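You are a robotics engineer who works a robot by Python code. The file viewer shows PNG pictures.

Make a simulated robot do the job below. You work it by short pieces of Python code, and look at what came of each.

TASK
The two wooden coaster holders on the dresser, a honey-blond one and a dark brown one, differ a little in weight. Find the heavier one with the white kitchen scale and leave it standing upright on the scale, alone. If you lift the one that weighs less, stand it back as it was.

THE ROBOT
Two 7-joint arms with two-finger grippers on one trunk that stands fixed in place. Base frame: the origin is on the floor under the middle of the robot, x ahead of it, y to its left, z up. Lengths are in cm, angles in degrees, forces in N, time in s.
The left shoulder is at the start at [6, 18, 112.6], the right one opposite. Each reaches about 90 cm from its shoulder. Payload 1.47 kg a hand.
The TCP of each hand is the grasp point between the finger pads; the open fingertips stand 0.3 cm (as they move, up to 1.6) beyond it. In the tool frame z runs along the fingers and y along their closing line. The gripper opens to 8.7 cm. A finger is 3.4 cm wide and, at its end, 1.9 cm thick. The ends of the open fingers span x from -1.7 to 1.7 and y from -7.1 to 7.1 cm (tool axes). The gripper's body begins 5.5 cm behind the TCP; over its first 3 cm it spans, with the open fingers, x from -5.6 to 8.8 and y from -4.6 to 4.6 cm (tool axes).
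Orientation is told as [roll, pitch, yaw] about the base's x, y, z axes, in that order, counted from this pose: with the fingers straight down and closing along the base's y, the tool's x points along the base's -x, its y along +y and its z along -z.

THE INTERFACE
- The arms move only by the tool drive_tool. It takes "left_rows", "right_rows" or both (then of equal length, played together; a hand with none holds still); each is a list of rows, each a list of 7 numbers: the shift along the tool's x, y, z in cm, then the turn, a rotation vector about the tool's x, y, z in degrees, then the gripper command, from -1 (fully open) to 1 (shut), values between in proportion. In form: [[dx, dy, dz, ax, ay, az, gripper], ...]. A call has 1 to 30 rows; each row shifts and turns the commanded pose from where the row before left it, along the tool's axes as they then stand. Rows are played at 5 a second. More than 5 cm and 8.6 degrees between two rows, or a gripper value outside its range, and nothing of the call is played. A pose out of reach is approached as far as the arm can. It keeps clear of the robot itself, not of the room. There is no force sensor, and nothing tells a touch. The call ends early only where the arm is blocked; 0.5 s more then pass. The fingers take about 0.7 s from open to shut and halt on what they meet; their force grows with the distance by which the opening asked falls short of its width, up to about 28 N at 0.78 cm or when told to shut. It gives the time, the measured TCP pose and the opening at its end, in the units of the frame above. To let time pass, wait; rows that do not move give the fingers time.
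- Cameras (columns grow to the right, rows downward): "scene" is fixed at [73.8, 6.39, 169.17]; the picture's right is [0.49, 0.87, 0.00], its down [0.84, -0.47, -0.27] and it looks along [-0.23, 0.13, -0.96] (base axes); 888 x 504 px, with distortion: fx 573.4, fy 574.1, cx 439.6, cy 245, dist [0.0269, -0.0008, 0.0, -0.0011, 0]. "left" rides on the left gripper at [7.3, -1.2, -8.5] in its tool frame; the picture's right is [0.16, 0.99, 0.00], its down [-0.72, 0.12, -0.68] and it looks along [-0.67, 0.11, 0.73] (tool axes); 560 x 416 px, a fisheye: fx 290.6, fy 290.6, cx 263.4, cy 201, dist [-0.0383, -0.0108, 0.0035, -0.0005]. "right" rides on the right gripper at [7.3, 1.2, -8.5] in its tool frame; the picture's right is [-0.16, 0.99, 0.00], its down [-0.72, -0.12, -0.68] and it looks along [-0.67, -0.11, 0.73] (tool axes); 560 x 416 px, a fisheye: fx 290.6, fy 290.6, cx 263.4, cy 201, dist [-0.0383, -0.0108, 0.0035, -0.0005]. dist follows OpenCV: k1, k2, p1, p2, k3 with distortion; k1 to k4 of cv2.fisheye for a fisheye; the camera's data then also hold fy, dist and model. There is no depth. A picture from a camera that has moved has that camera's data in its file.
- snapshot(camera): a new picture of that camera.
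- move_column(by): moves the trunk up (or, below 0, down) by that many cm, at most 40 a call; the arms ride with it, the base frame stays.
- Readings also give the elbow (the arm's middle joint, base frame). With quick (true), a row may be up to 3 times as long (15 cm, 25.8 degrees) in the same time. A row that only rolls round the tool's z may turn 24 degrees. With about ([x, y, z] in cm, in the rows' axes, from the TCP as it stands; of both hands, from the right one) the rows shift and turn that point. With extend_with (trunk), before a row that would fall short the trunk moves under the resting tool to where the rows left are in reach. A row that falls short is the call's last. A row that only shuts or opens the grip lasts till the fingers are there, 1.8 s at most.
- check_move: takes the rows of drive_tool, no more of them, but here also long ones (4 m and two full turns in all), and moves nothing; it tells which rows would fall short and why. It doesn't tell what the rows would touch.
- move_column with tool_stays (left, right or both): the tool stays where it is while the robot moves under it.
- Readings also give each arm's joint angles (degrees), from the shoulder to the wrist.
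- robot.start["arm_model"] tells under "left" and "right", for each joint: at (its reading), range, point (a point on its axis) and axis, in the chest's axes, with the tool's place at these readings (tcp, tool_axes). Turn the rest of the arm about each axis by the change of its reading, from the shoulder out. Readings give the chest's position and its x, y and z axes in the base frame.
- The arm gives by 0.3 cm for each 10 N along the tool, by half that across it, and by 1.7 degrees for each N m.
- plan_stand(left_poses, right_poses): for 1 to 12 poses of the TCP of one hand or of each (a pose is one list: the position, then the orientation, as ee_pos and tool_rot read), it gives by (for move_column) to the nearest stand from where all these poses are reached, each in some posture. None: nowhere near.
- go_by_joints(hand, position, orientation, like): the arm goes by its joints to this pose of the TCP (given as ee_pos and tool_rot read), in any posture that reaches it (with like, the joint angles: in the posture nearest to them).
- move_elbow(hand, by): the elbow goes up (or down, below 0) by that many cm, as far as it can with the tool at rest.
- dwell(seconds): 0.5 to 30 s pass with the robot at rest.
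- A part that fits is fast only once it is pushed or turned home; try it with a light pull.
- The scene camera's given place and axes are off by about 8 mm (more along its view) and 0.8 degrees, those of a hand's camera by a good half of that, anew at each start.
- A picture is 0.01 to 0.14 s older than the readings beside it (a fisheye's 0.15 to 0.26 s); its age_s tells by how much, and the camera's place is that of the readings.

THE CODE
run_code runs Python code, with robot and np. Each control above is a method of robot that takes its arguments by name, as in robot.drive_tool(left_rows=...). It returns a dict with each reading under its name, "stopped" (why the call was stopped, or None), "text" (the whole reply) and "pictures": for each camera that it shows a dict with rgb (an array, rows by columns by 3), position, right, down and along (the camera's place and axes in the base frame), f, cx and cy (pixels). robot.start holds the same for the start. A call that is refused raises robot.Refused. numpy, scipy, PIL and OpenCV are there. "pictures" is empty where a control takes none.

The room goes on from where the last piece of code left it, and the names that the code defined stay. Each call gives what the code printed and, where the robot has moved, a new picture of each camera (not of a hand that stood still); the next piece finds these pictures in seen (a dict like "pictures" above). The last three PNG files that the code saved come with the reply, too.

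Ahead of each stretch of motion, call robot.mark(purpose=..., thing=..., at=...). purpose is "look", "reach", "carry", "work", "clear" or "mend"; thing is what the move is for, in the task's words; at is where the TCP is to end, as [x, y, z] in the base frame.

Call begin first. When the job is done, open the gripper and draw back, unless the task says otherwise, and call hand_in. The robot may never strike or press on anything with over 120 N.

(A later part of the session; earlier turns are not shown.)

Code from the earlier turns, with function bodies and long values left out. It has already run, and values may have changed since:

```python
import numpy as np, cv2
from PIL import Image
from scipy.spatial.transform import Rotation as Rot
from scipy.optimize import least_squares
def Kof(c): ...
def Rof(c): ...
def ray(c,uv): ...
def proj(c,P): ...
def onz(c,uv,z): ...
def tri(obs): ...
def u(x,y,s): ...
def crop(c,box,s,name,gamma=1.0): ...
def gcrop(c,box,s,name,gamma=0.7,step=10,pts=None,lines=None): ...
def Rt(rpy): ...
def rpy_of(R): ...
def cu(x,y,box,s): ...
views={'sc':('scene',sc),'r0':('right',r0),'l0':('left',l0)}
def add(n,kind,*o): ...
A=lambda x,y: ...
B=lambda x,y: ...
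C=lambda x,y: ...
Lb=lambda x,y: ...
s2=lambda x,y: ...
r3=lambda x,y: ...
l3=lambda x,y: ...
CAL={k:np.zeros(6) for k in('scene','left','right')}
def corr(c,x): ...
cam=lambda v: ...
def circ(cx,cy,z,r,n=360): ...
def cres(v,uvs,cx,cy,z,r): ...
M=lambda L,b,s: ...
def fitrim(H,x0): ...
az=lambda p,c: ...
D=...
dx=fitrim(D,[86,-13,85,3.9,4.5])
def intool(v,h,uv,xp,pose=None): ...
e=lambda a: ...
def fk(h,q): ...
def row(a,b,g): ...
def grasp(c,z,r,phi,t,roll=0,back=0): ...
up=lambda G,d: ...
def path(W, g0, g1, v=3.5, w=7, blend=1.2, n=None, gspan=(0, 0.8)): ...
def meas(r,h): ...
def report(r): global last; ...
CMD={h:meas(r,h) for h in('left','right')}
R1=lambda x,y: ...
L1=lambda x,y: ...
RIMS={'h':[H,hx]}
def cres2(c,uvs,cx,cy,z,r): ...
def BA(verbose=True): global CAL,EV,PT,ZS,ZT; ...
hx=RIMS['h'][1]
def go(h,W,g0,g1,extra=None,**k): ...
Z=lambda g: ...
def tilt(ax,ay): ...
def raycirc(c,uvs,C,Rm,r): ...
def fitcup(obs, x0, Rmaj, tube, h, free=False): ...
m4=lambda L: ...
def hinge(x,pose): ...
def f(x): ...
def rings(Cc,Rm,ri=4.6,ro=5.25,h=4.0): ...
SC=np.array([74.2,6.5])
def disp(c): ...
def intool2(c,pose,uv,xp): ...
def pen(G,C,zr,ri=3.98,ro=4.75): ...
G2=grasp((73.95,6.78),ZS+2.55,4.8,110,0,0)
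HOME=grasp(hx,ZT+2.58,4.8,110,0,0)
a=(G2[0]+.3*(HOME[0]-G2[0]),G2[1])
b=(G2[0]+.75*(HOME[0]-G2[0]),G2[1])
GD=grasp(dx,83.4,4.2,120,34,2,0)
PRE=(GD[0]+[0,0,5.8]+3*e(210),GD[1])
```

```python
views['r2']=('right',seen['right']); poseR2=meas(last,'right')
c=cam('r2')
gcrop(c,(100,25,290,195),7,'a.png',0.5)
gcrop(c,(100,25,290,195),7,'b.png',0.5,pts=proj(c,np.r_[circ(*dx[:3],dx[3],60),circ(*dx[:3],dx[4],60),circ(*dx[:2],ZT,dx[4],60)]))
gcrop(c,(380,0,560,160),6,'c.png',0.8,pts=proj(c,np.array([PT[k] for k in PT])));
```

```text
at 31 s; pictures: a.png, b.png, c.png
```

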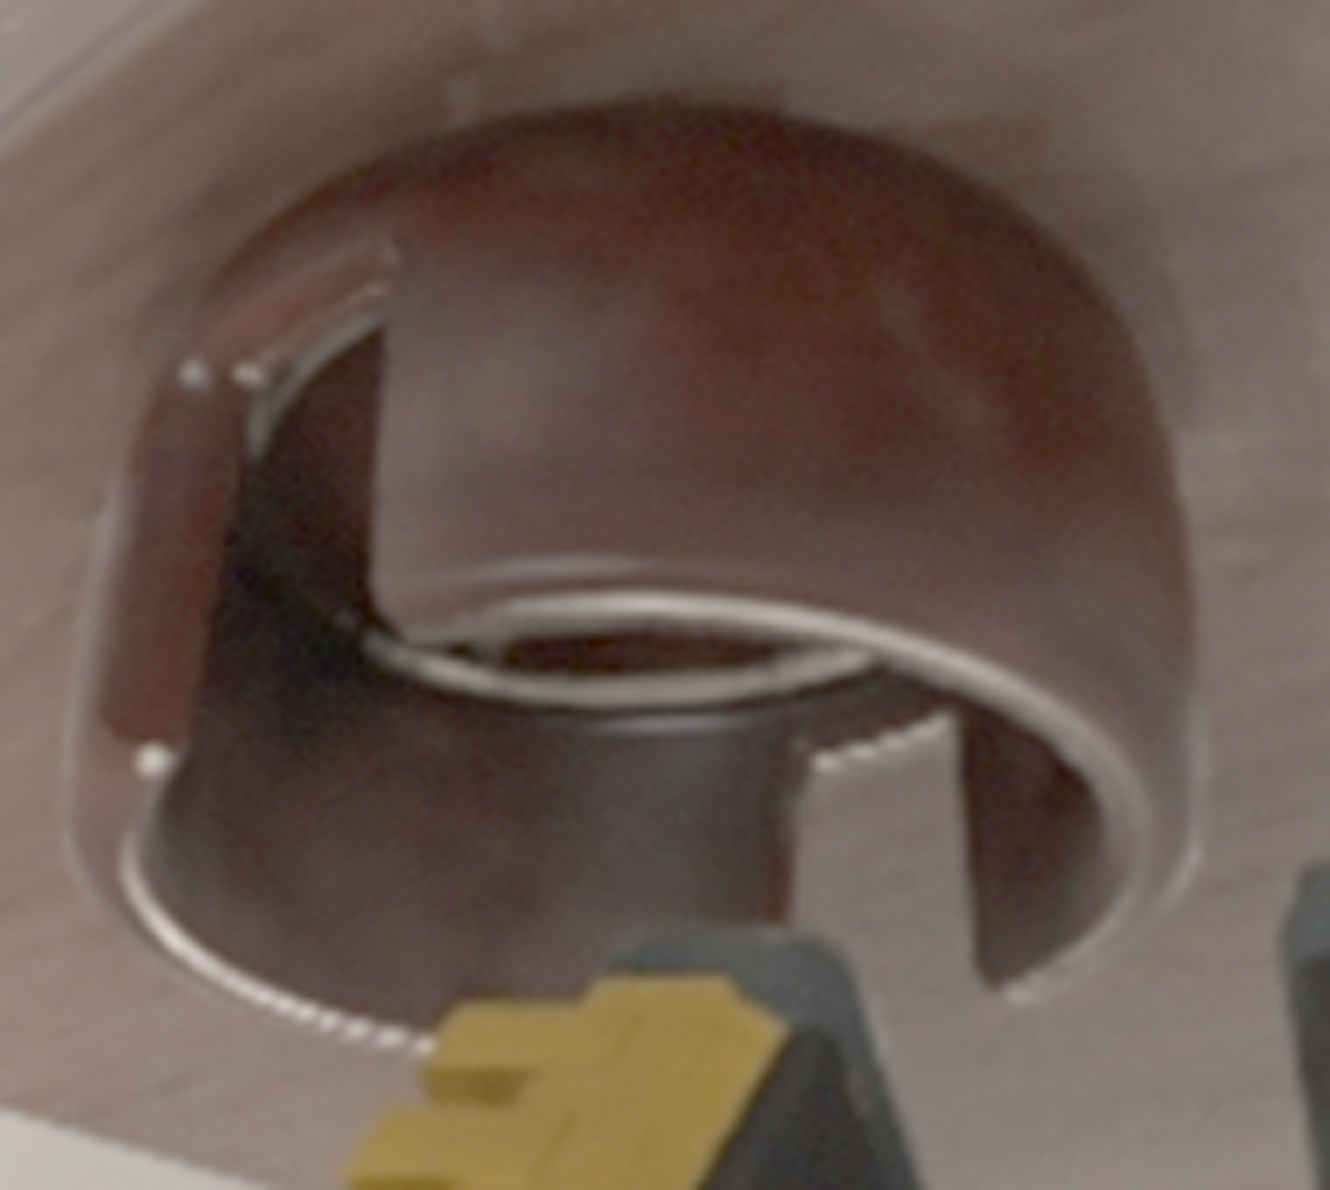

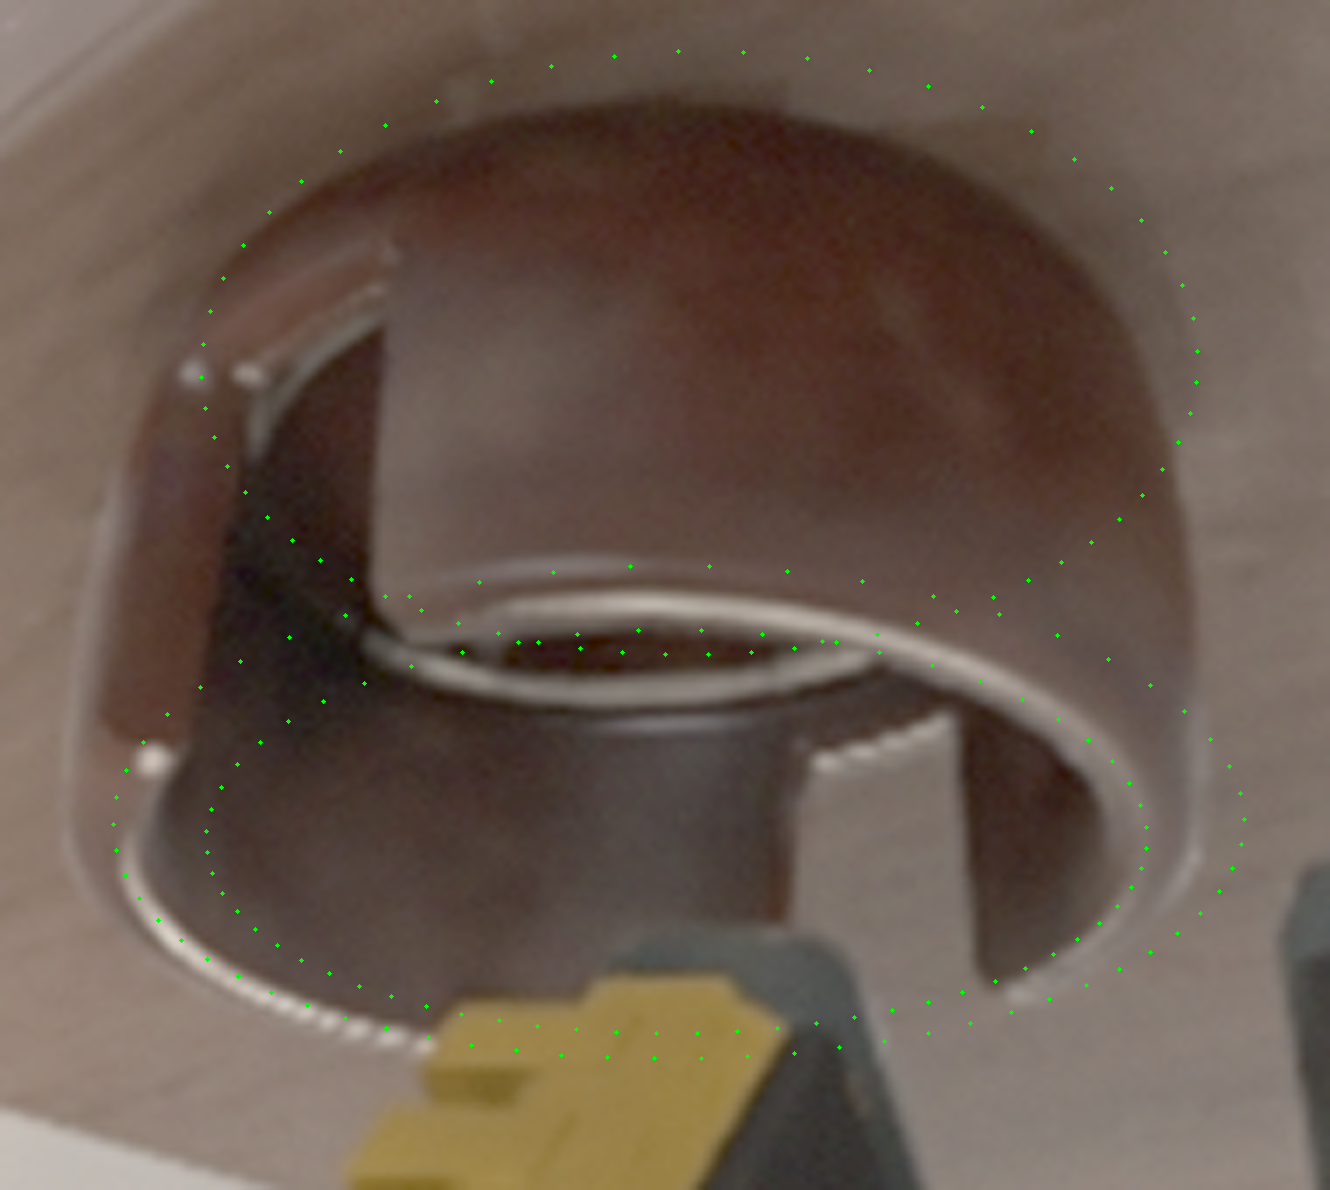

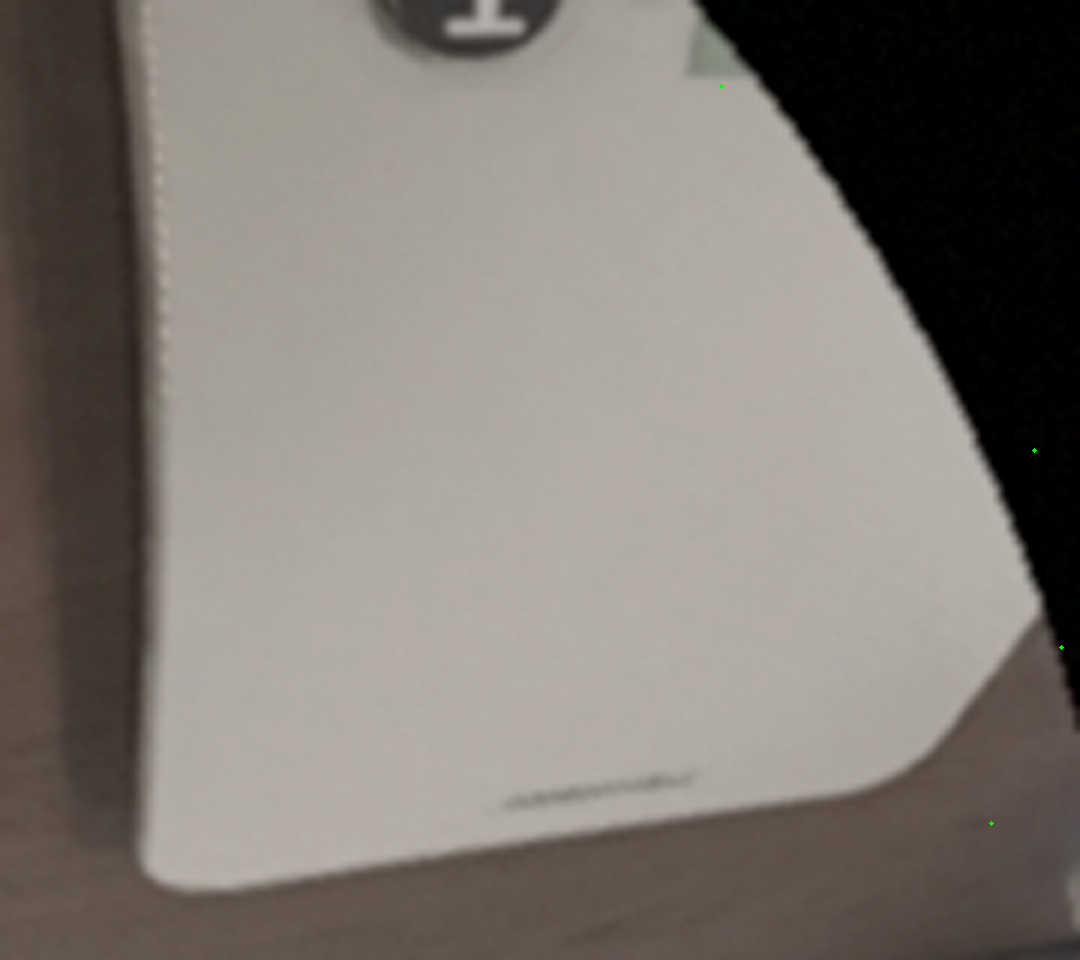

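```python
R2=lambda x,y:('r2',cu(x,y,(380,0),6))
add('d3','scale',R2(688,76)); add('dark','table',R2(975,826)); add('tx1','scale',A(958,566),R2(697,778)); add('tx2','scale',A(919,730),R2(503,804))
m7=lambda L:M(L,(100,25),7)
D['in'].append(('r2',m7([(560,624),(650,622),(780,637),(900,670),(1020,725),(1090,785),(150,870),(190,925),(270,985),(380,1030)])))
D['out'].append(('r2',m7([(65,850),(110,925),(200,988),(330,1040),(1195,860),(1140,935),(1060,985)])))
RIMS['d']=[D,dx]
BA(); dx=RIMS['d'][1]; c=cam('r2')
print('base r',np.linalg.norm(onz(c,m7([(250,250),(400,150),(650,100),(900,140),(1080,260)]),ZT+.2)[:,:2]-dx[:2],axis=1))
ring=m7([(380,648),(480,680),(620,696),(760,685),(860,660),(262,425),(305,360),(370,318)])
s=least_squares(lambda x:cres2(c,ring,dx[0]+x[2],dx[1]+x[3],x[0],x[1]),[81,3.7,0,0]); print('ring free',s.x,np.std(s.fun))
s=least_squares(lambda x:cres2(c,ring,dx[0],dx[1],x[0],x[1]),[81,3.7]); print('ring',s.x,np.std(s.fun))
for p in [(385,600),(150,762),(1010,995)]:
    q=onz(c,cu(*p,(100,25),7),dx[2]);print('slot',az(q,dx),np.linalg.norm(q[:2]-dx[:2]))
for z in(80.8,81.2,81.6,82): print(z,[np.linalg.norm(onz(c,cu(*p,(100,25),7),z)[:2]-dx[:2]).round(2) for p in[(195,372),(248,375),(880,745)]])
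gcrop(c,(100,25,290,195),7,'b.png',0.5,pts=proj(c,np.r_[circ(*dx[:3],dx[3],60),circ(*dx[:3],dx[4],60),circ(*dx[:2],ZT,dx[4],60)]));
```

```text
dark [75.53 31.62 80.18] [('l1', [1.1, 0.5]), ('r2', [1.1, -0.6])]
ink3 [47.43 57.36 80.41] [('l0', [-0.2, -1.5])]
f4 r0 (1, -1) [-0.23  1.58]
f1 sc (-1, -1) [-0.81 -1.75]
h in sc [0.2 0.4]; h in l0 [0.2 0.5]; h in r0 [-0.2  0.3]; h in l1 [0.1 1. ]; h out sc [0.5 0.4]; h out l0 [0.5 0.6]; h out r0 [-0.1  0.6]; h out l1 [-0.2  0.4]; d in r0 [-0.1  0.5]; d in l0 [-0.3  0.3]; d in r2 [0.2 0.7]; d out r0 [-0.2  0.7]; d out l0 [-0.7  0.4]; d out r2 [0.2 0.3]; 
rim h [57.98 24.31 85.05  4.55  5.32] [0.08 0.06 0.17 0.02 0.03]

rim d [ 86.04 -12.9   85.19   4.14   4.83] [0.2  0.08 0.17 0.06 0.07]
{'scene': array([-0.05, -0.19, -1.2 , -0.89, -0.16,  0.44]), 'left': array([ 0.25,  0.26,  0.6 , -0.21,  0.14,  0.34]), 'right': array([ 0.27, -0.12, -0.8 ,  0.31, -0.24,  0.48])} ZT 80.18041471638199 ZS 82.05001019834735 sd [0.17 0.16] cost 63.84258599502024
base r [4.51 4.47 4.44 4.47 4.49]
ring free [ 91.89   0.13 -15.1   -1.78] 0.21743912831895895
ring [81.33  3.74] 0.5776997810305928
slot -152.23448163539922 4.761473208056618
slot -113.81850181169519 4.378449424017907
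slot 61.675021407327264 4.579086063138988
80.8 [np.float64(4.49), np.float64(3.99), np.float64(6.42)]
81.2 [np.float64(4.54), np.float64(4.08), np.float64(5.71)]
81.6 [np.float64(4.65), np.float64(4.22), np.float64(5.02)]
82 [np.float64(4.81), np.float64(4.42), np.float64(4.34)]
at 31 s; pictures: b.png
```

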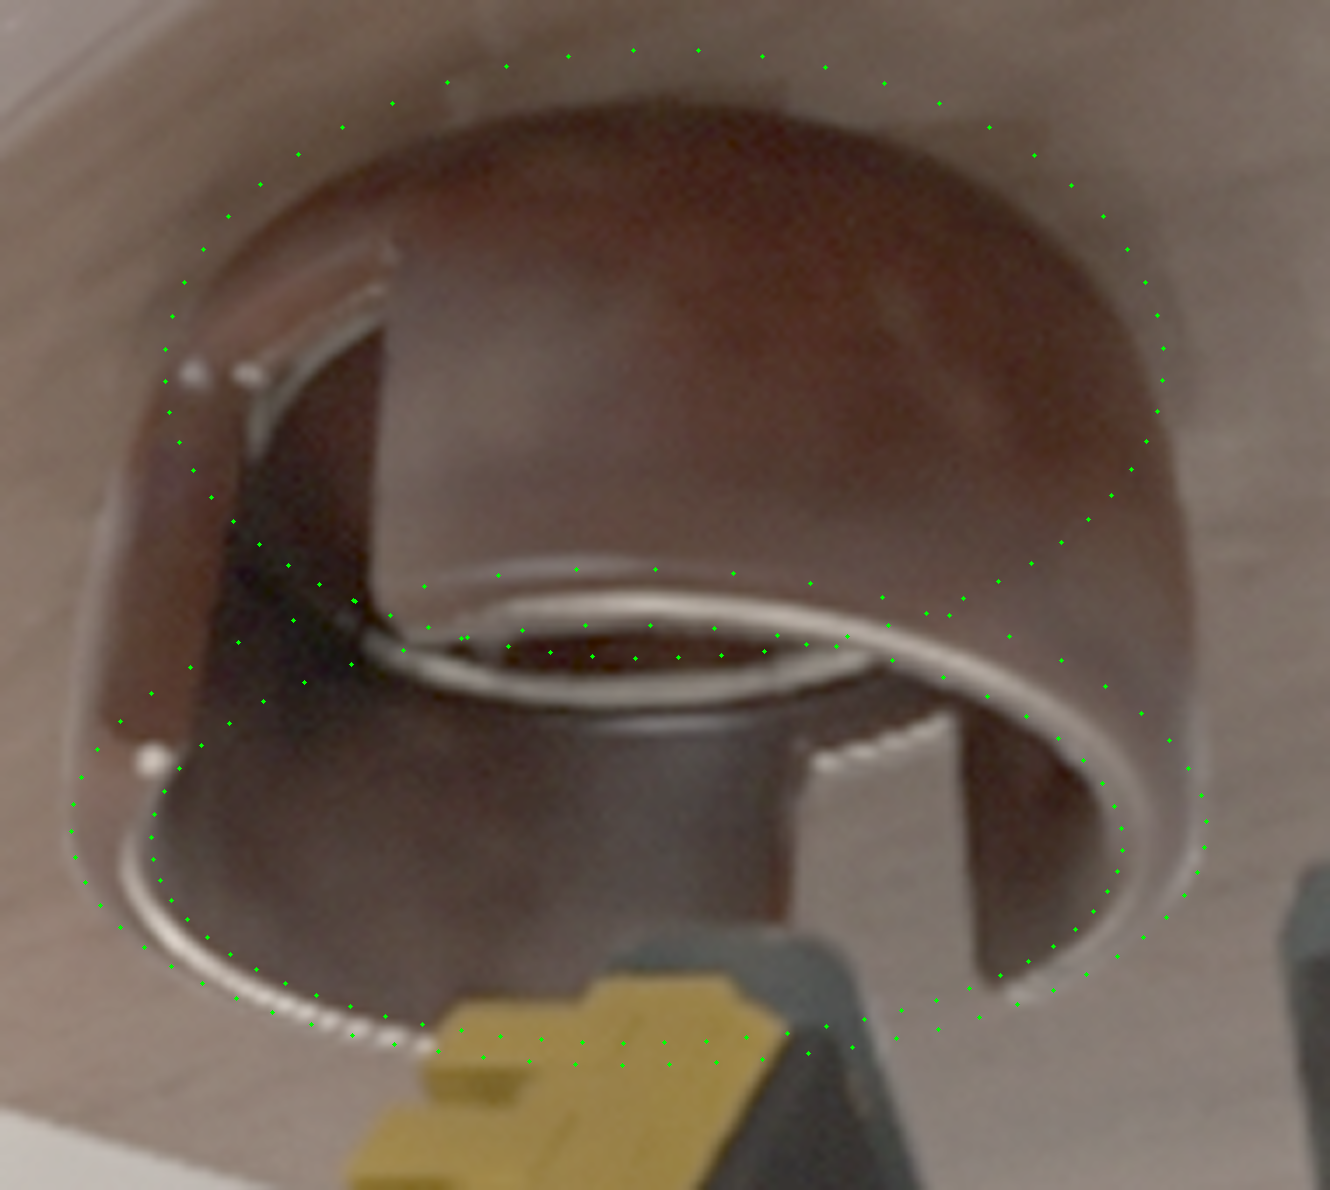

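```python
GD=grasp(dx,83.45,4.28,120,34,2,-0.15)
print(pen(GD,dx,85.19,4.12,4.82),np.linalg.norm(GD[0]-19.3*GD[1][:,2]-[6,-17.93,102.65]))
robot.mark(purpose='reach',thing='dark brown coaster holder',at=list(GD[0]))
go('right',[up(GD,4.6),GD],.42,.42,v=1.9,blend=0.6);
```

```text
[0.09 0.21 0.26] 68.54567835305382
stopped None t 32.4 chest [2.96, 0.05, 102.7]
left [56.19 28.6  82.97] [0.0, 0.2, 20.1] w 0.12 q [5.1, 39.8, -8.9, 98.5, -21.9, 40.1, 24.9] elbow [31.99, 29.49, 125.79]
   err [-0.1  -0.19  0.16] [-0.07  0.19  0.1 ]
right [83.99 -9.37 83.49] [-2.0, -34.0, 30.0] w 2.67 q [2.1, 75.7, 13.9, 38.5, -25.3, 37.9, -20.8] elbow [41.89, -20.34, 108.04]
   err [-0.04 -0.25  0.04] [ 0. -0. -0.]
at 32 s; pictures: scene, right
```

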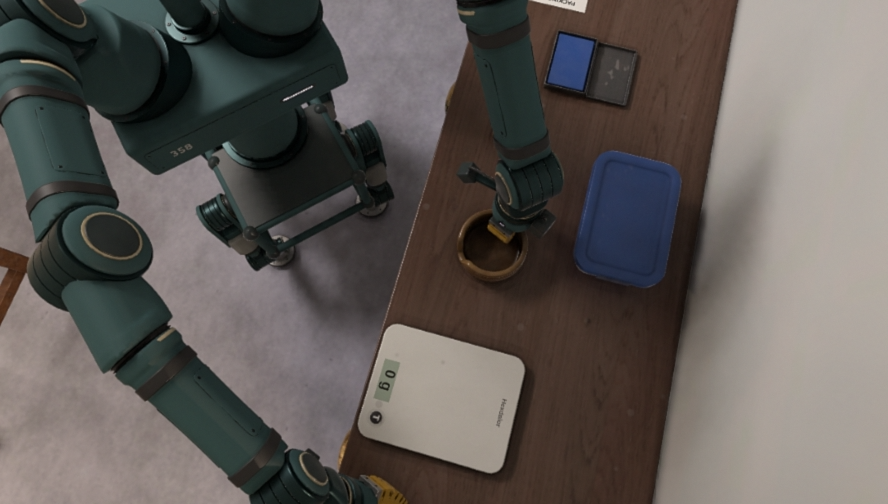

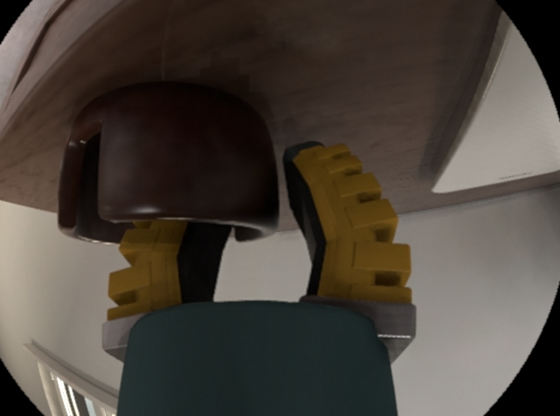

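```python
r3v=seen['right']; poseR3=meas(last,'right')
r=robot.drive_tool(right_rows=[Z(1),Z(1),Z(1)]); report(r)
r4v=robot.snapshot(camera='right')['pictures']['right']; poseR4=meas(r,'right')
ims=[]
for v in(r3v,r4v):
    c=corr(v,CAL['right']); ims.append(gcrop(c,(40,60,400,310),4,None,0.5,pts=proj(c,np.r_[circ(*dx[:3],dx[3],60),circ(*dx[:3],dx[4],60),circ(*dx[:2],ZT+.2,4.48,60)])))
Image.fromarray(ims[0]).save('a.png'); Image.fromarray(ims[1]).save('b.png')
```

```text
stopped None t 33.6 chest [2.94, 0.06, 102.7]
left [56.19 28.6  82.97] [-0.1, 0.2, 20.1] w 0.12 q [5.1, 39.8, -8.9, 98.5, -21.9, 40.1, 24.9] elbow [31.99, 29.49, 125.79]
   err [-0.1  -0.19  0.16] [-0.16  0.15  0.1 ]
right [84.05 -9.18 83.68] [-1.9, -34.0, 29.9] w 0.0 q [2.1, 75.8, 14.0, 38.0, -25.2, 38.2, -21.0] elbow [42.03, -19.87, 107.59]
   err [ 0.02 -0.06  0.23] [ 0.07  0.04 -0.04]
at 34 s; pictures: scene, right, a.png, b.png
```

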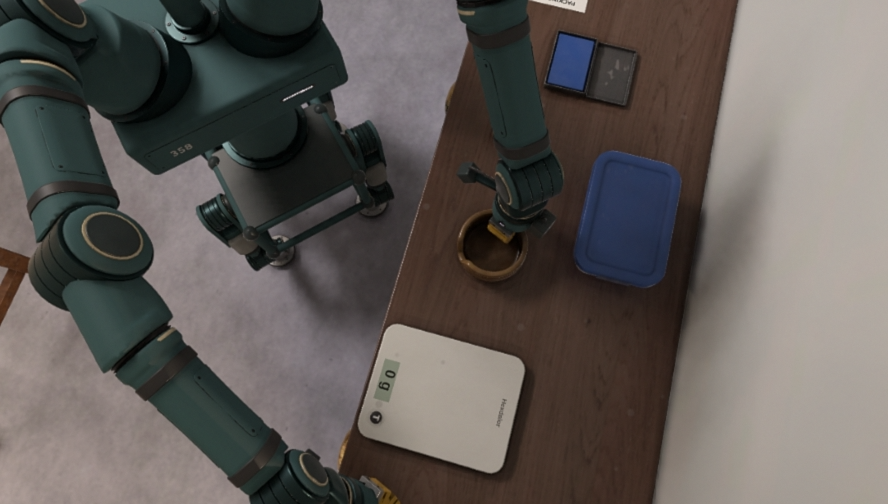

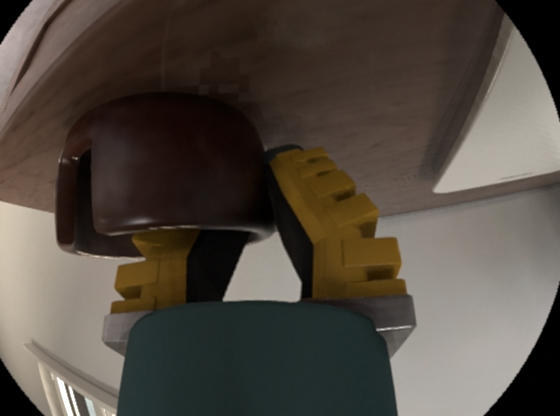

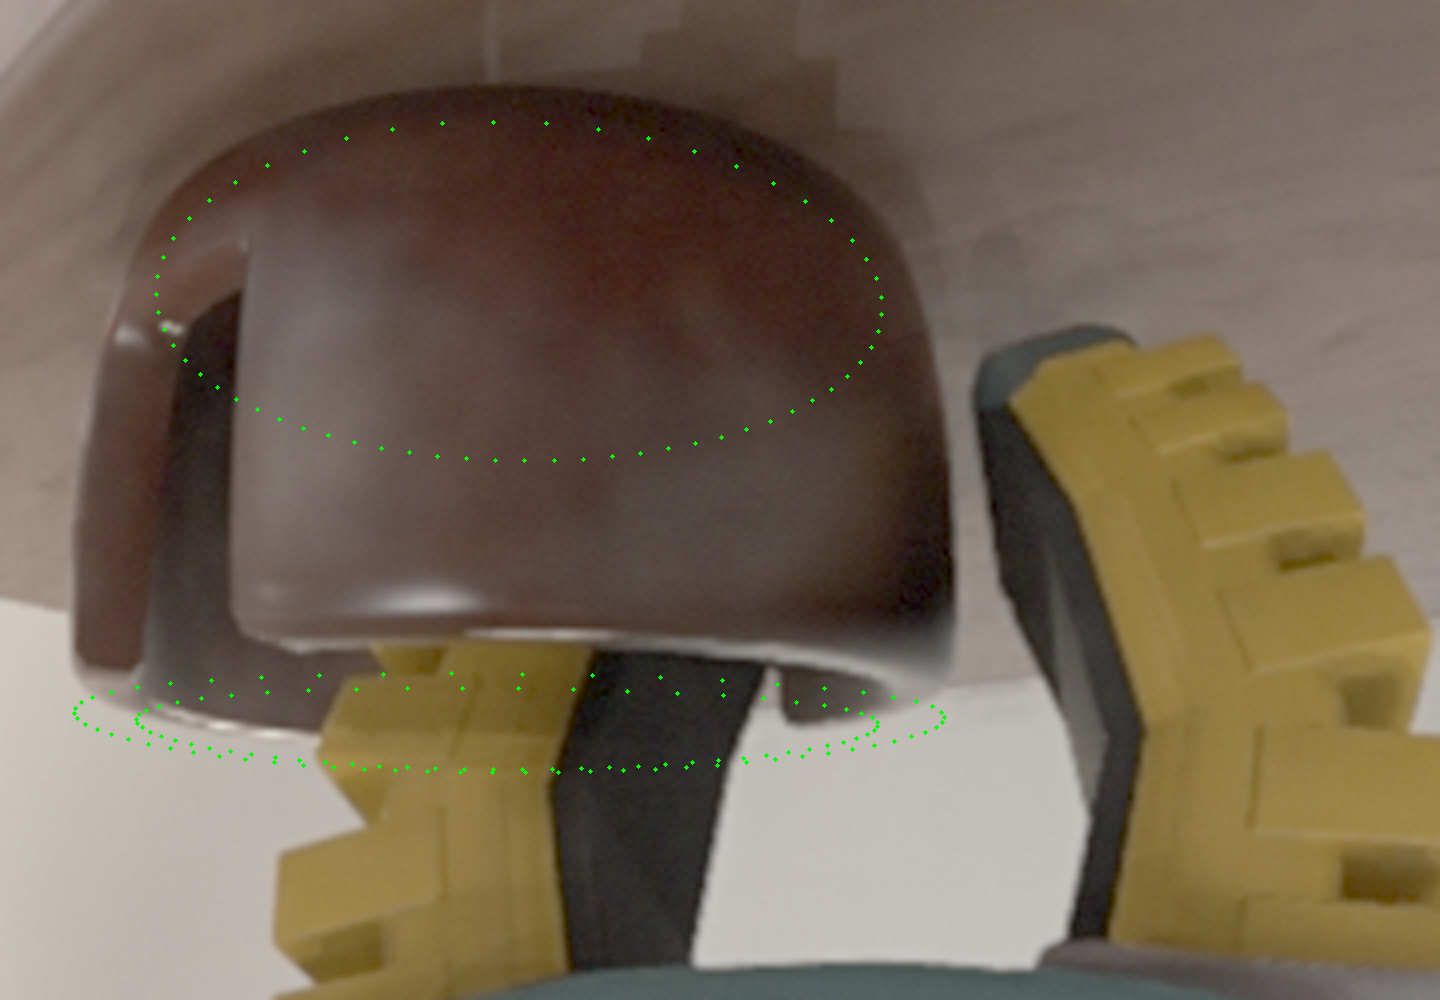

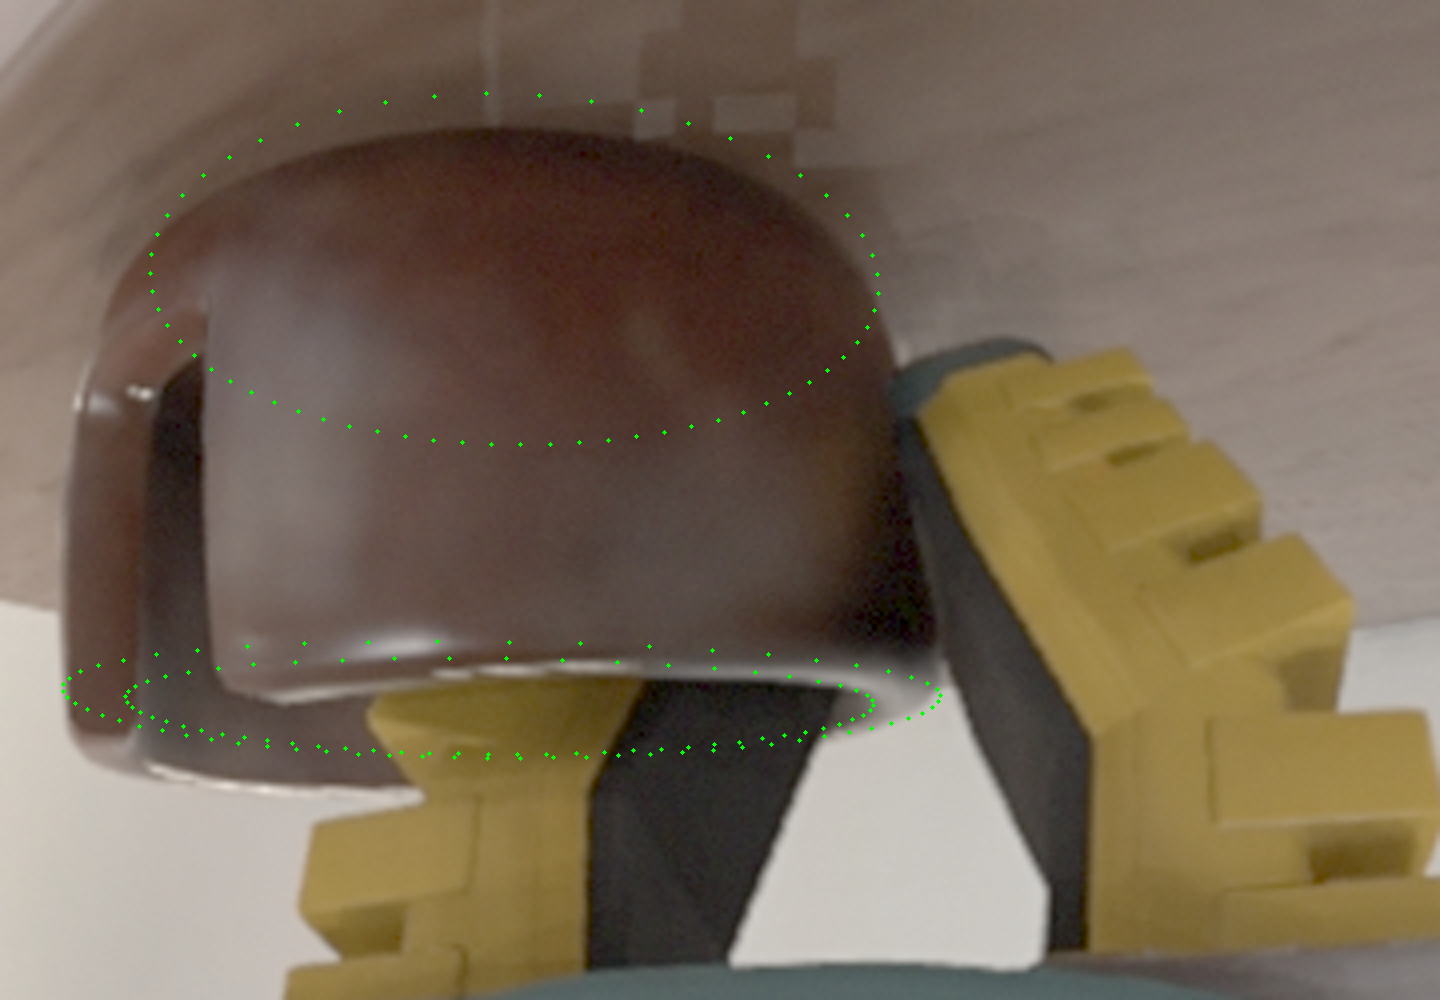

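```python
robot.mark(purpose='carry',thing='dark brown coaster holder',at=list(up(GD,3.5)[0]))
go('right',[up(GD,3.5)],1,1,n=5);
r5v=robot.snapshot(camera='right')['pictures']['right']; poseR5=meas(last,'right')
gcrop(r5v,(40,60,400,310),4,'a.png',0.5);
```

```text
stopped None t 34.9 chest [2.96, 0.05, 102.7]
left [56.19 28.6  82.97] [0.0, 0.2, 20.1] w 0.12 q [5.1, 39.8, -8.9, 98.5, -21.9, 40.1, 24.9] elbow [31.99, 29.49, 125.79]
   err [-0.1  -0.19  0.16] [-0.07  0.19  0.1 ]
right [83.99 -9.17 87.08] [-2.0, -33.9, 29.8] w 0.0 q [1.2, 72.6, 13.8, 39.3, -24.9, 40.4, -20.2] elbow [41.7, -20.39, 109.57]
   err [-0.04 -0.05  0.13] [-0.05  0.09 -0.2 ]
at 35 s; pictures: scene, right, a.png
```

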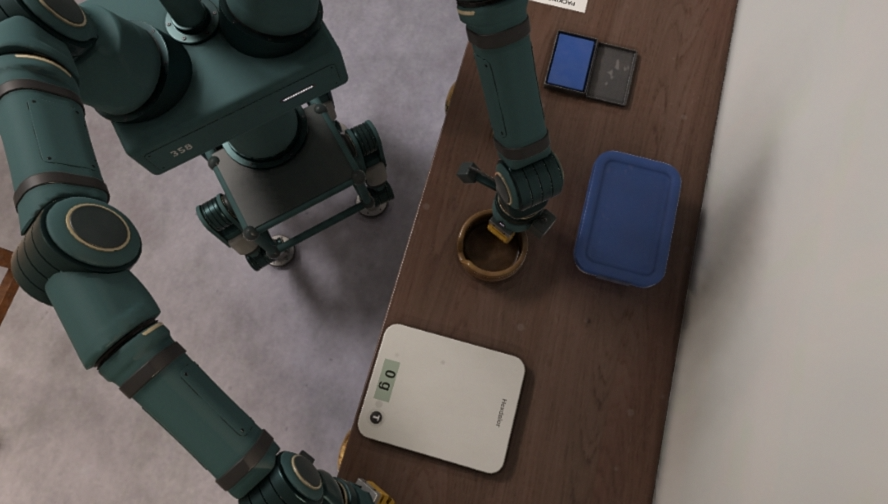

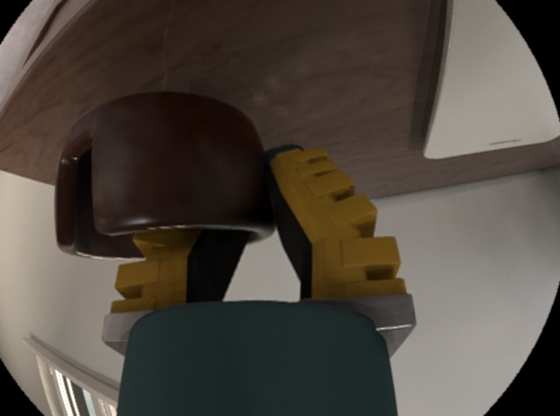

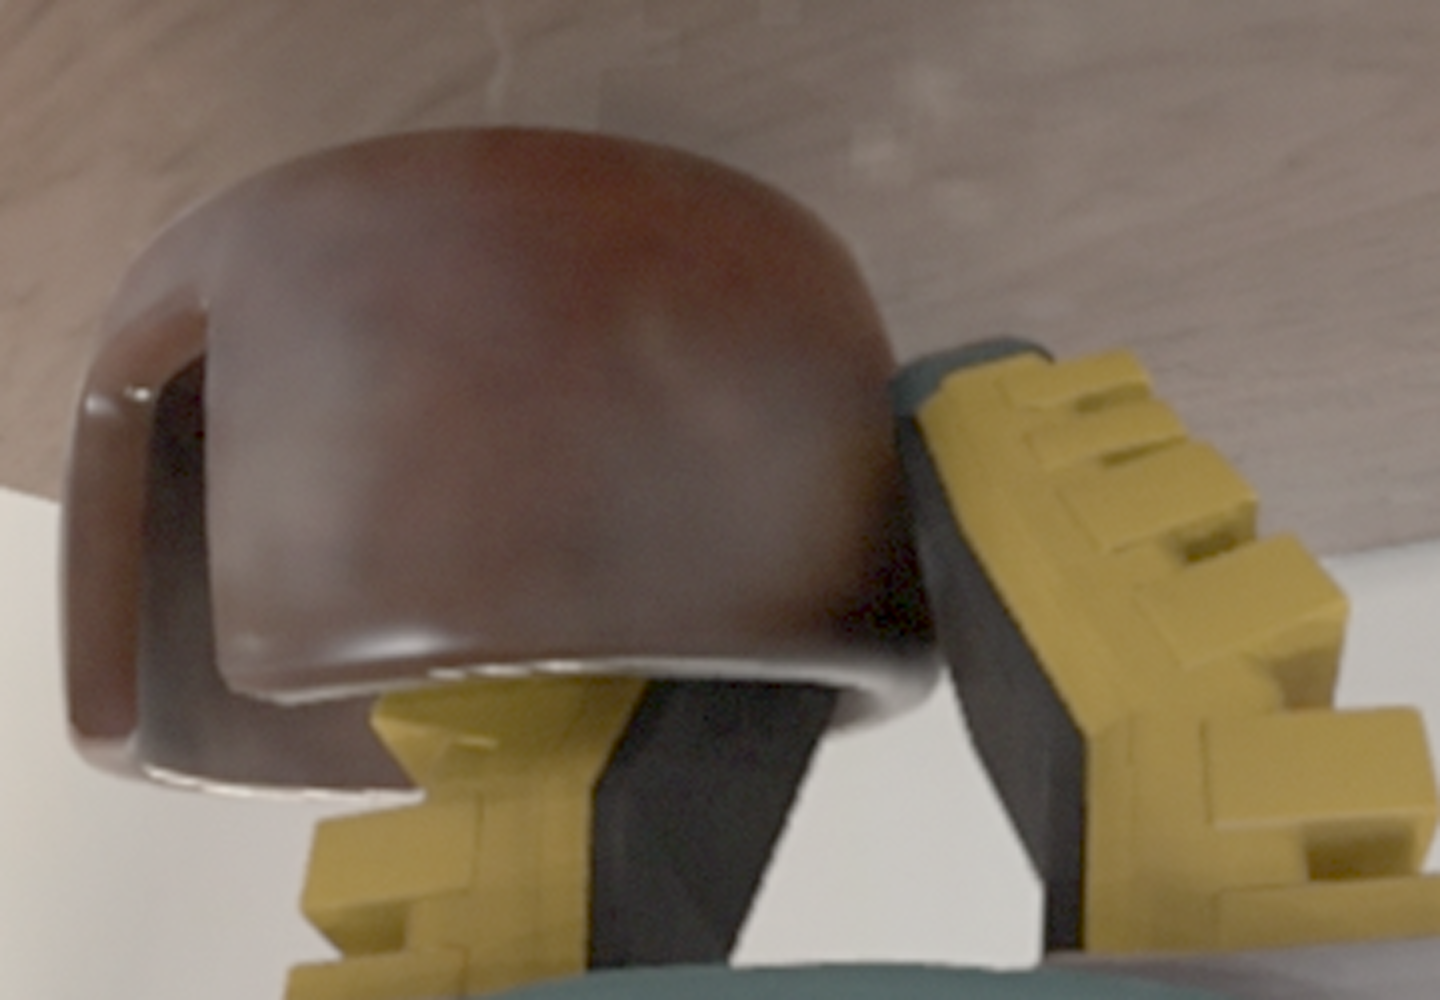

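```python
def level(G,phi,a,b=0): return G[0],Rot.from_rotvec(np.radians(-a*e(phi+90)+b*e(phi))).as_matrix()@G[1]
PD=level(grasp(SC,83.45+1.9-0.08,4.28,104,34,2,-0.15),104,3.5,1)
robot.mark(purpose='carry',thing='dark brown coaster holder',at=list(PD[0]))
a=(GD[0]+.25*(PD[0]-GD[0]),GD[1]); a[0][2]=88.2
go('right',[a,up(PD,2.6),PD],1,1,v=2.2,blend=1.0);
```

```text
stopped None t 38.5 chest [3.02, -0.06, 102.44]
left [56.19 28.6  82.97] [0.0, 0.2, 20.1] w 0.12 q [5.1, 39.6, -8.8, 98.5, -21.8, 40.3, 24.9] elbow [31.76, 29.36, 125.71]
   err [-0.1  -0.19  0.16] [-0.07  0.19  0.1 ]
right [73.26 10.62 85.53] [2.2, -33.0, 11.9] w 0.0 q [-28.6, 67.6, -11.2, 66.2, -28.4, 24.0, 32.1] elbow [36.9, -6.8, 117.65]
   err [-0.05 -0.07  0.26] [ 0.04 -0.06  0.22]
at 39 s; pictures: scene, right
```

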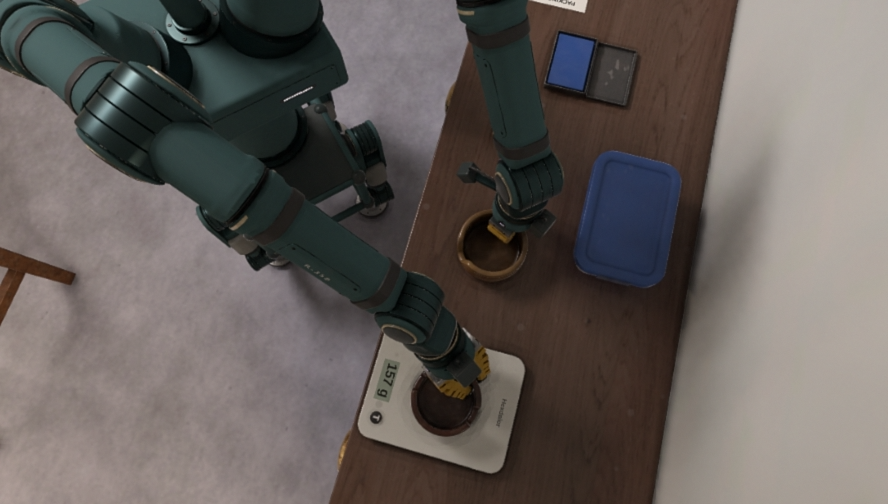

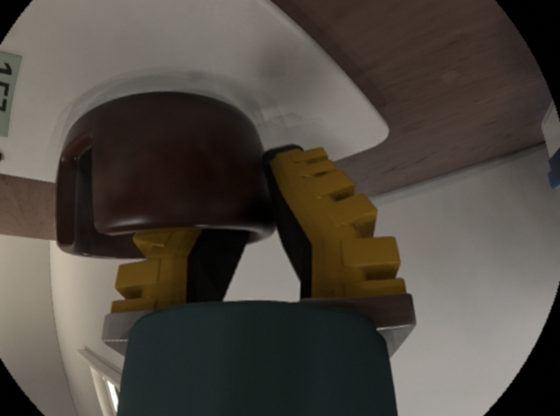

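```python
robot.mark(purpose='work',thing='dark brown coaster holder on the kitchen scale',at=list(PD[0]))
r=robot.drive_tool(right_rows=[[*(PD[1].T@[0,0,.3]),0,0,0,0.36]]); CMD['right']=up(PD,.3); report(r)
ims=[]
for i in range(2):
    robot.dwell(seconds=0.8); ims.append(disp(robot.snapshot(camera='scene')['pictures']['scene']))
Image.fromarray(np.hstack(ims)).save('a.png')
```

```text
stopped None t 39.4 chest [3.03, -0.05, 102.44]
left [56.19 28.6  82.97] [-0.1, 0.2, 20.1] w 0.12 q [5.1, 39.6, -8.8, 98.5, -21.8, 40.3, 24.9] elbow [31.76, 29.36, 125.71]
   err [-0.1  -0.19  0.16] [-0.16  0.15  0.1 ]
right [73.34 10.88 85.64] [2.2, -33.0, 12.0] w 2.95 q [-28.7, 67.6, -11.2, 66.2, -28.3, 24.0, 32.1] elbow [37.14, -6.47, 117.85]
   err [0.03 0.19 0.07] [ 0.04 -0.06  0.32]
at 41 s; pictures: scene, right, a.png
```

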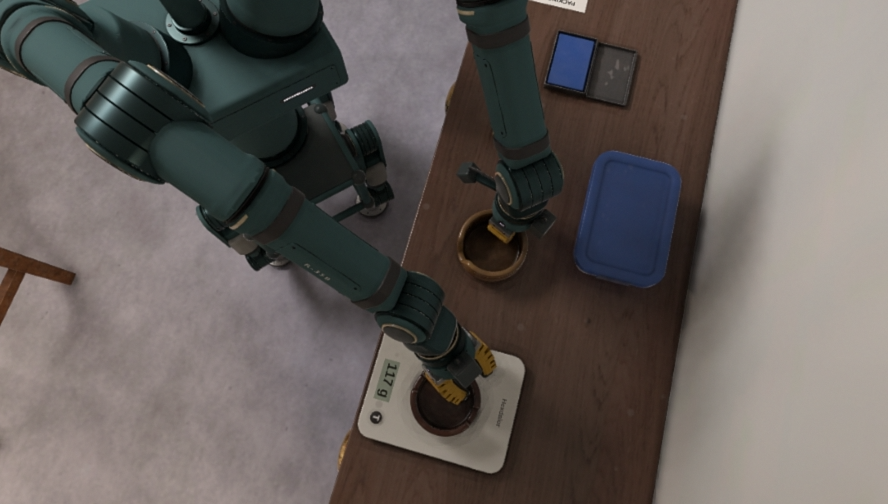

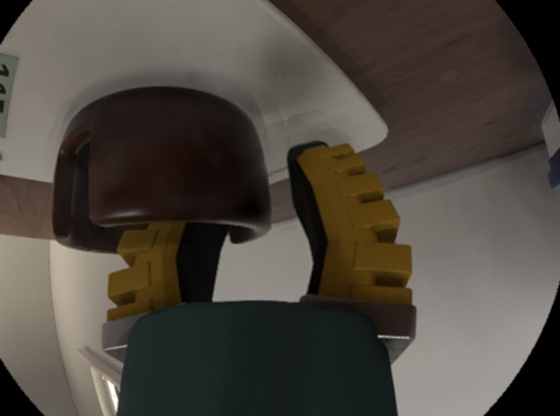

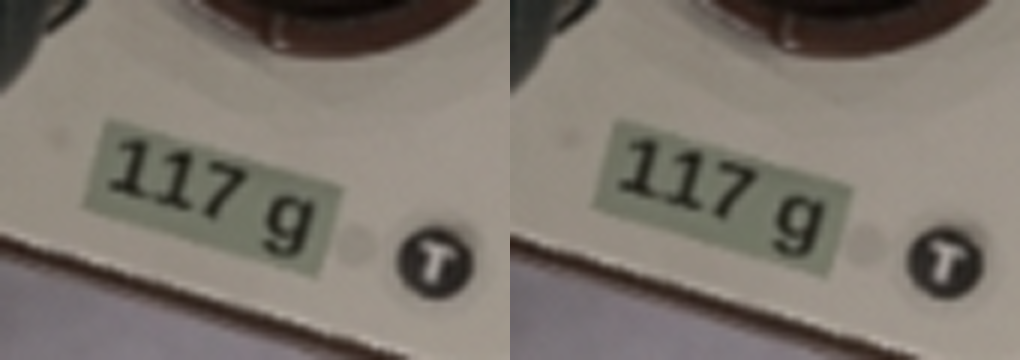

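```python
r6v=seen['right']; sc9=seen['scene']
GD2=grasp(SC,83.45+1.9+.03,4.25,104,34,2,-0.1)
robot.mark(purpose='reach',thing='dark brown coaster holder',at=list(GD2[0]))
go('right',[GD2],.36,.36,n=2)
s_=robot.snapshot(camera='scene')['pictures']['scene']
Image.fromarray(disp(s_)).save('a.png'); gcrop(s_,(400,330,510,445),8,'b.png',0.6);
```

```text
stopped None t 41.9 chest [3.03, -0.07, 102.44]
left [56.19 28.6  82.97] [0.0, 0.2, 20.1] w 0.12 q [5.1, 39.6, -8.8, 98.5, -21.8, 40.3, 24.9] elbow [31.76, 29.36, 125.71]
   err [-0.1  -0.19  0.16] [-0.07  0.19  0.1 ]
right [73.28 10.47 85.42] [-2.1, -33.9, 14.0] w 2.95 q [-31.6, 68.5, -15.3, 66.5, -29.7, 23.8, 34.7] elbow [36.3, -4.94, 117.67]
   err [ 0.01 -0.18  0.04] [-0.1   0.08 -0.06]
at 42 s; pictures: scene, right, a.png, b.png
```

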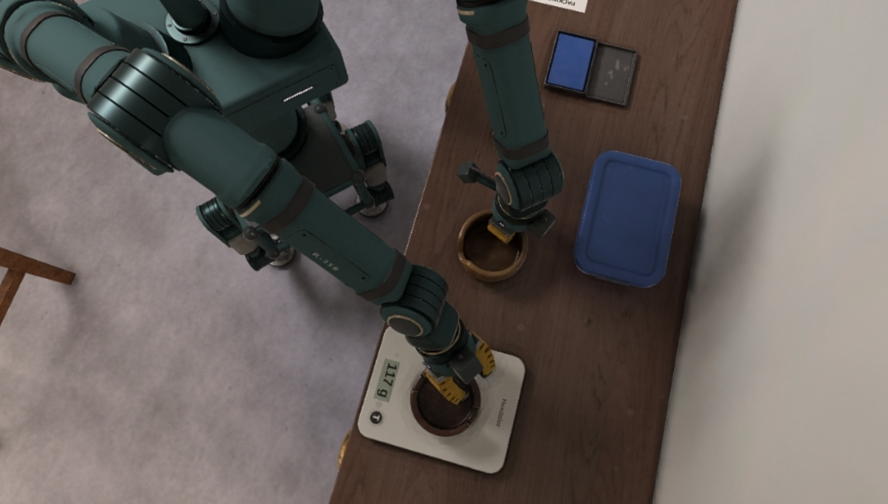

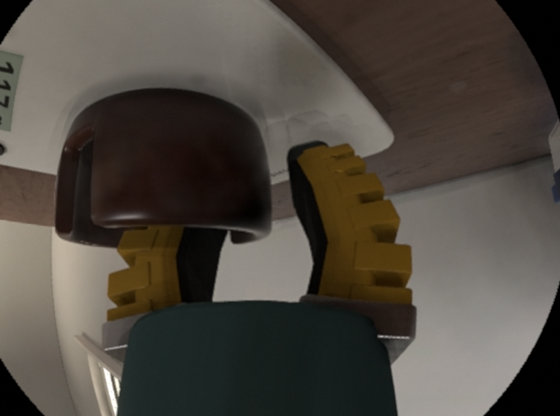

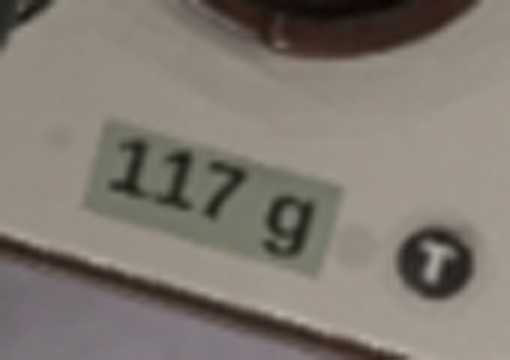

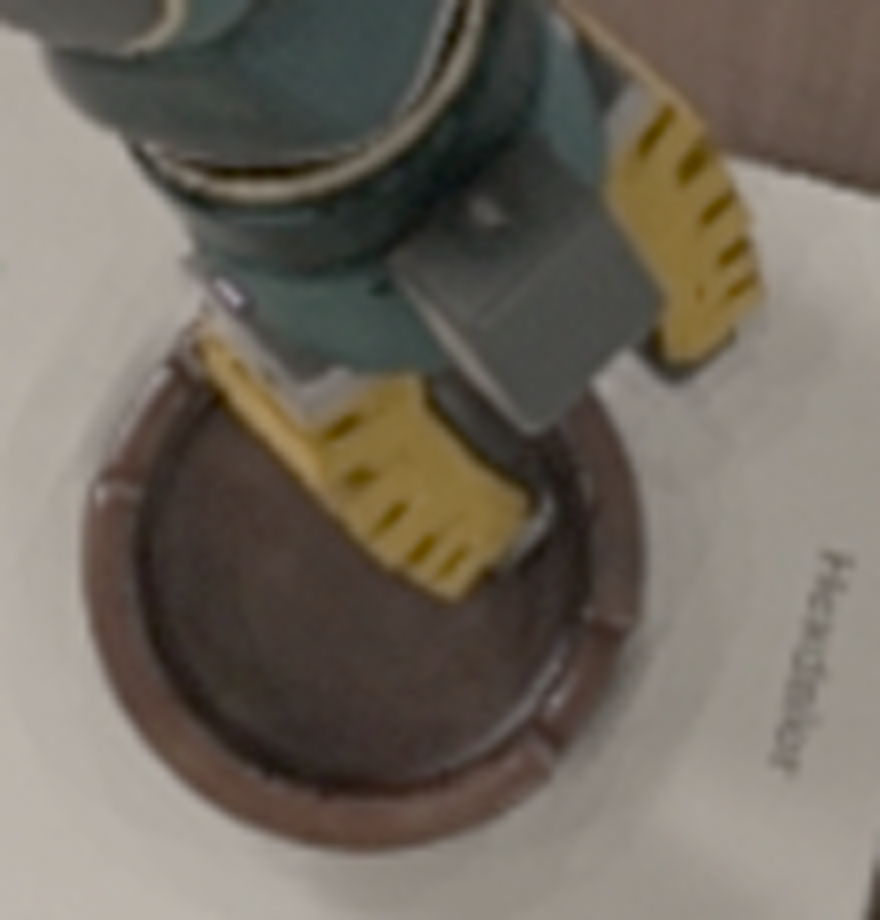

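```python
robot.mark(purpose='carry',thing='dark brown coaster holder',at=list(up(GD2,2.3)[0]))
r=robot.drive_tool(right_rows=[Z(1),Z(1),Z(1)])
go('right',[up(GD2,2.3)],1,1,n=4);
```

```text
stopped None t 44.2 chest [3.03, -0.06, 102.44]
left [56.19 28.6  82.97] [0.0, 0.2, 20.0] w 0.12 q [5.1, 39.6, -8.8, 98.5, -21.8, 40.3, 24.9] elbow [31.76, 29.36, 125.71]
   err [-0.1  -0.19  0.16] [-0.07  0.19  0.  ]
right [73.4  10.53 87.93] [-2.0, -33.9, 14.1] w 0.0 q [-31.8, 66.2, -14.4, 66.6, -29.4, 26.0, 33.5] elbow [36.16, -5.33, 119.22]
   err [ 0.13 -0.12  0.25] [-0.02  0.1   0.1 ]
at 44 s; pictures: scene, right
```

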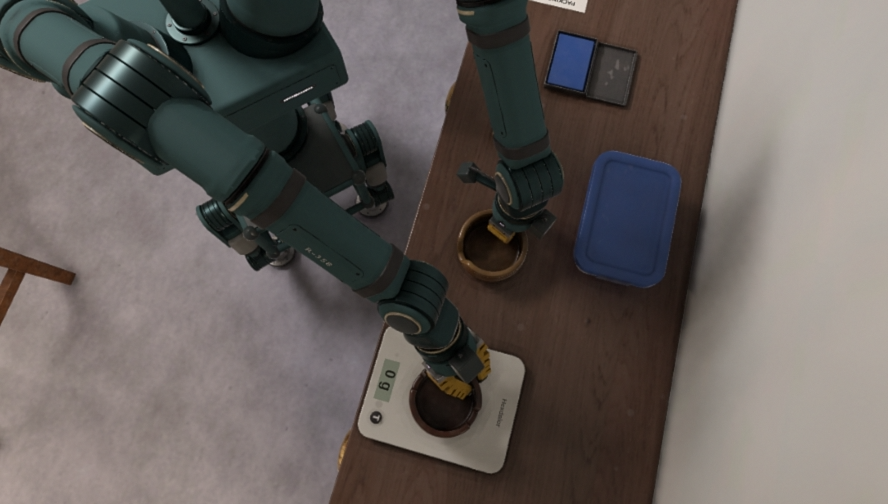

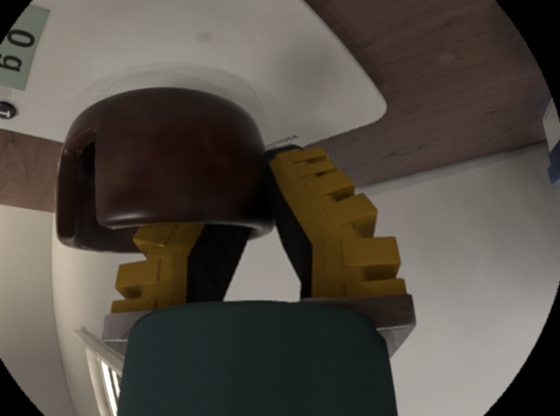

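```python
BD=level(grasp(dx,83.45,4.22,120,34,2,-0.12),120,2.5,0.5)
robot.mark(purpose='carry',thing='dark brown coaster holder',at=list(BD[0]))
a=(GD2[0]+.72*(BD[0]-GD2[0]),BD[1]); a[0][2]=87.7
go('right',[a,up(BD,2.8),BD],1,1,v=2.2,blend=1.0);
```

```text
stopped None t 47.9 chest [3.01, -0.05, 102.45]
left [56.19 28.6  82.97] [-0.1, 0.2, 20.0] w 0.12 q [5.1, 39.6, -8.8, 98.5, -21.8, 40.3, 24.9] elbow [31.76, 29.36, 125.71]
   err [-0.1  -0.19  0.16] [-0.16  0.15  0.  ]
right [84.04 -9.23 83.71] [1.0, -33.7, 28.1] w 0.0 q [2.7, 76.9, 16.2, 35.0, -24.2, 41.4, -22.2] elbow [42.15, -20.29, 106.73]
   err [ 0.01 -0.05  0.26] [ 0.11 -0.21 -0.23]
at 48 s; pictures: scene, right
```

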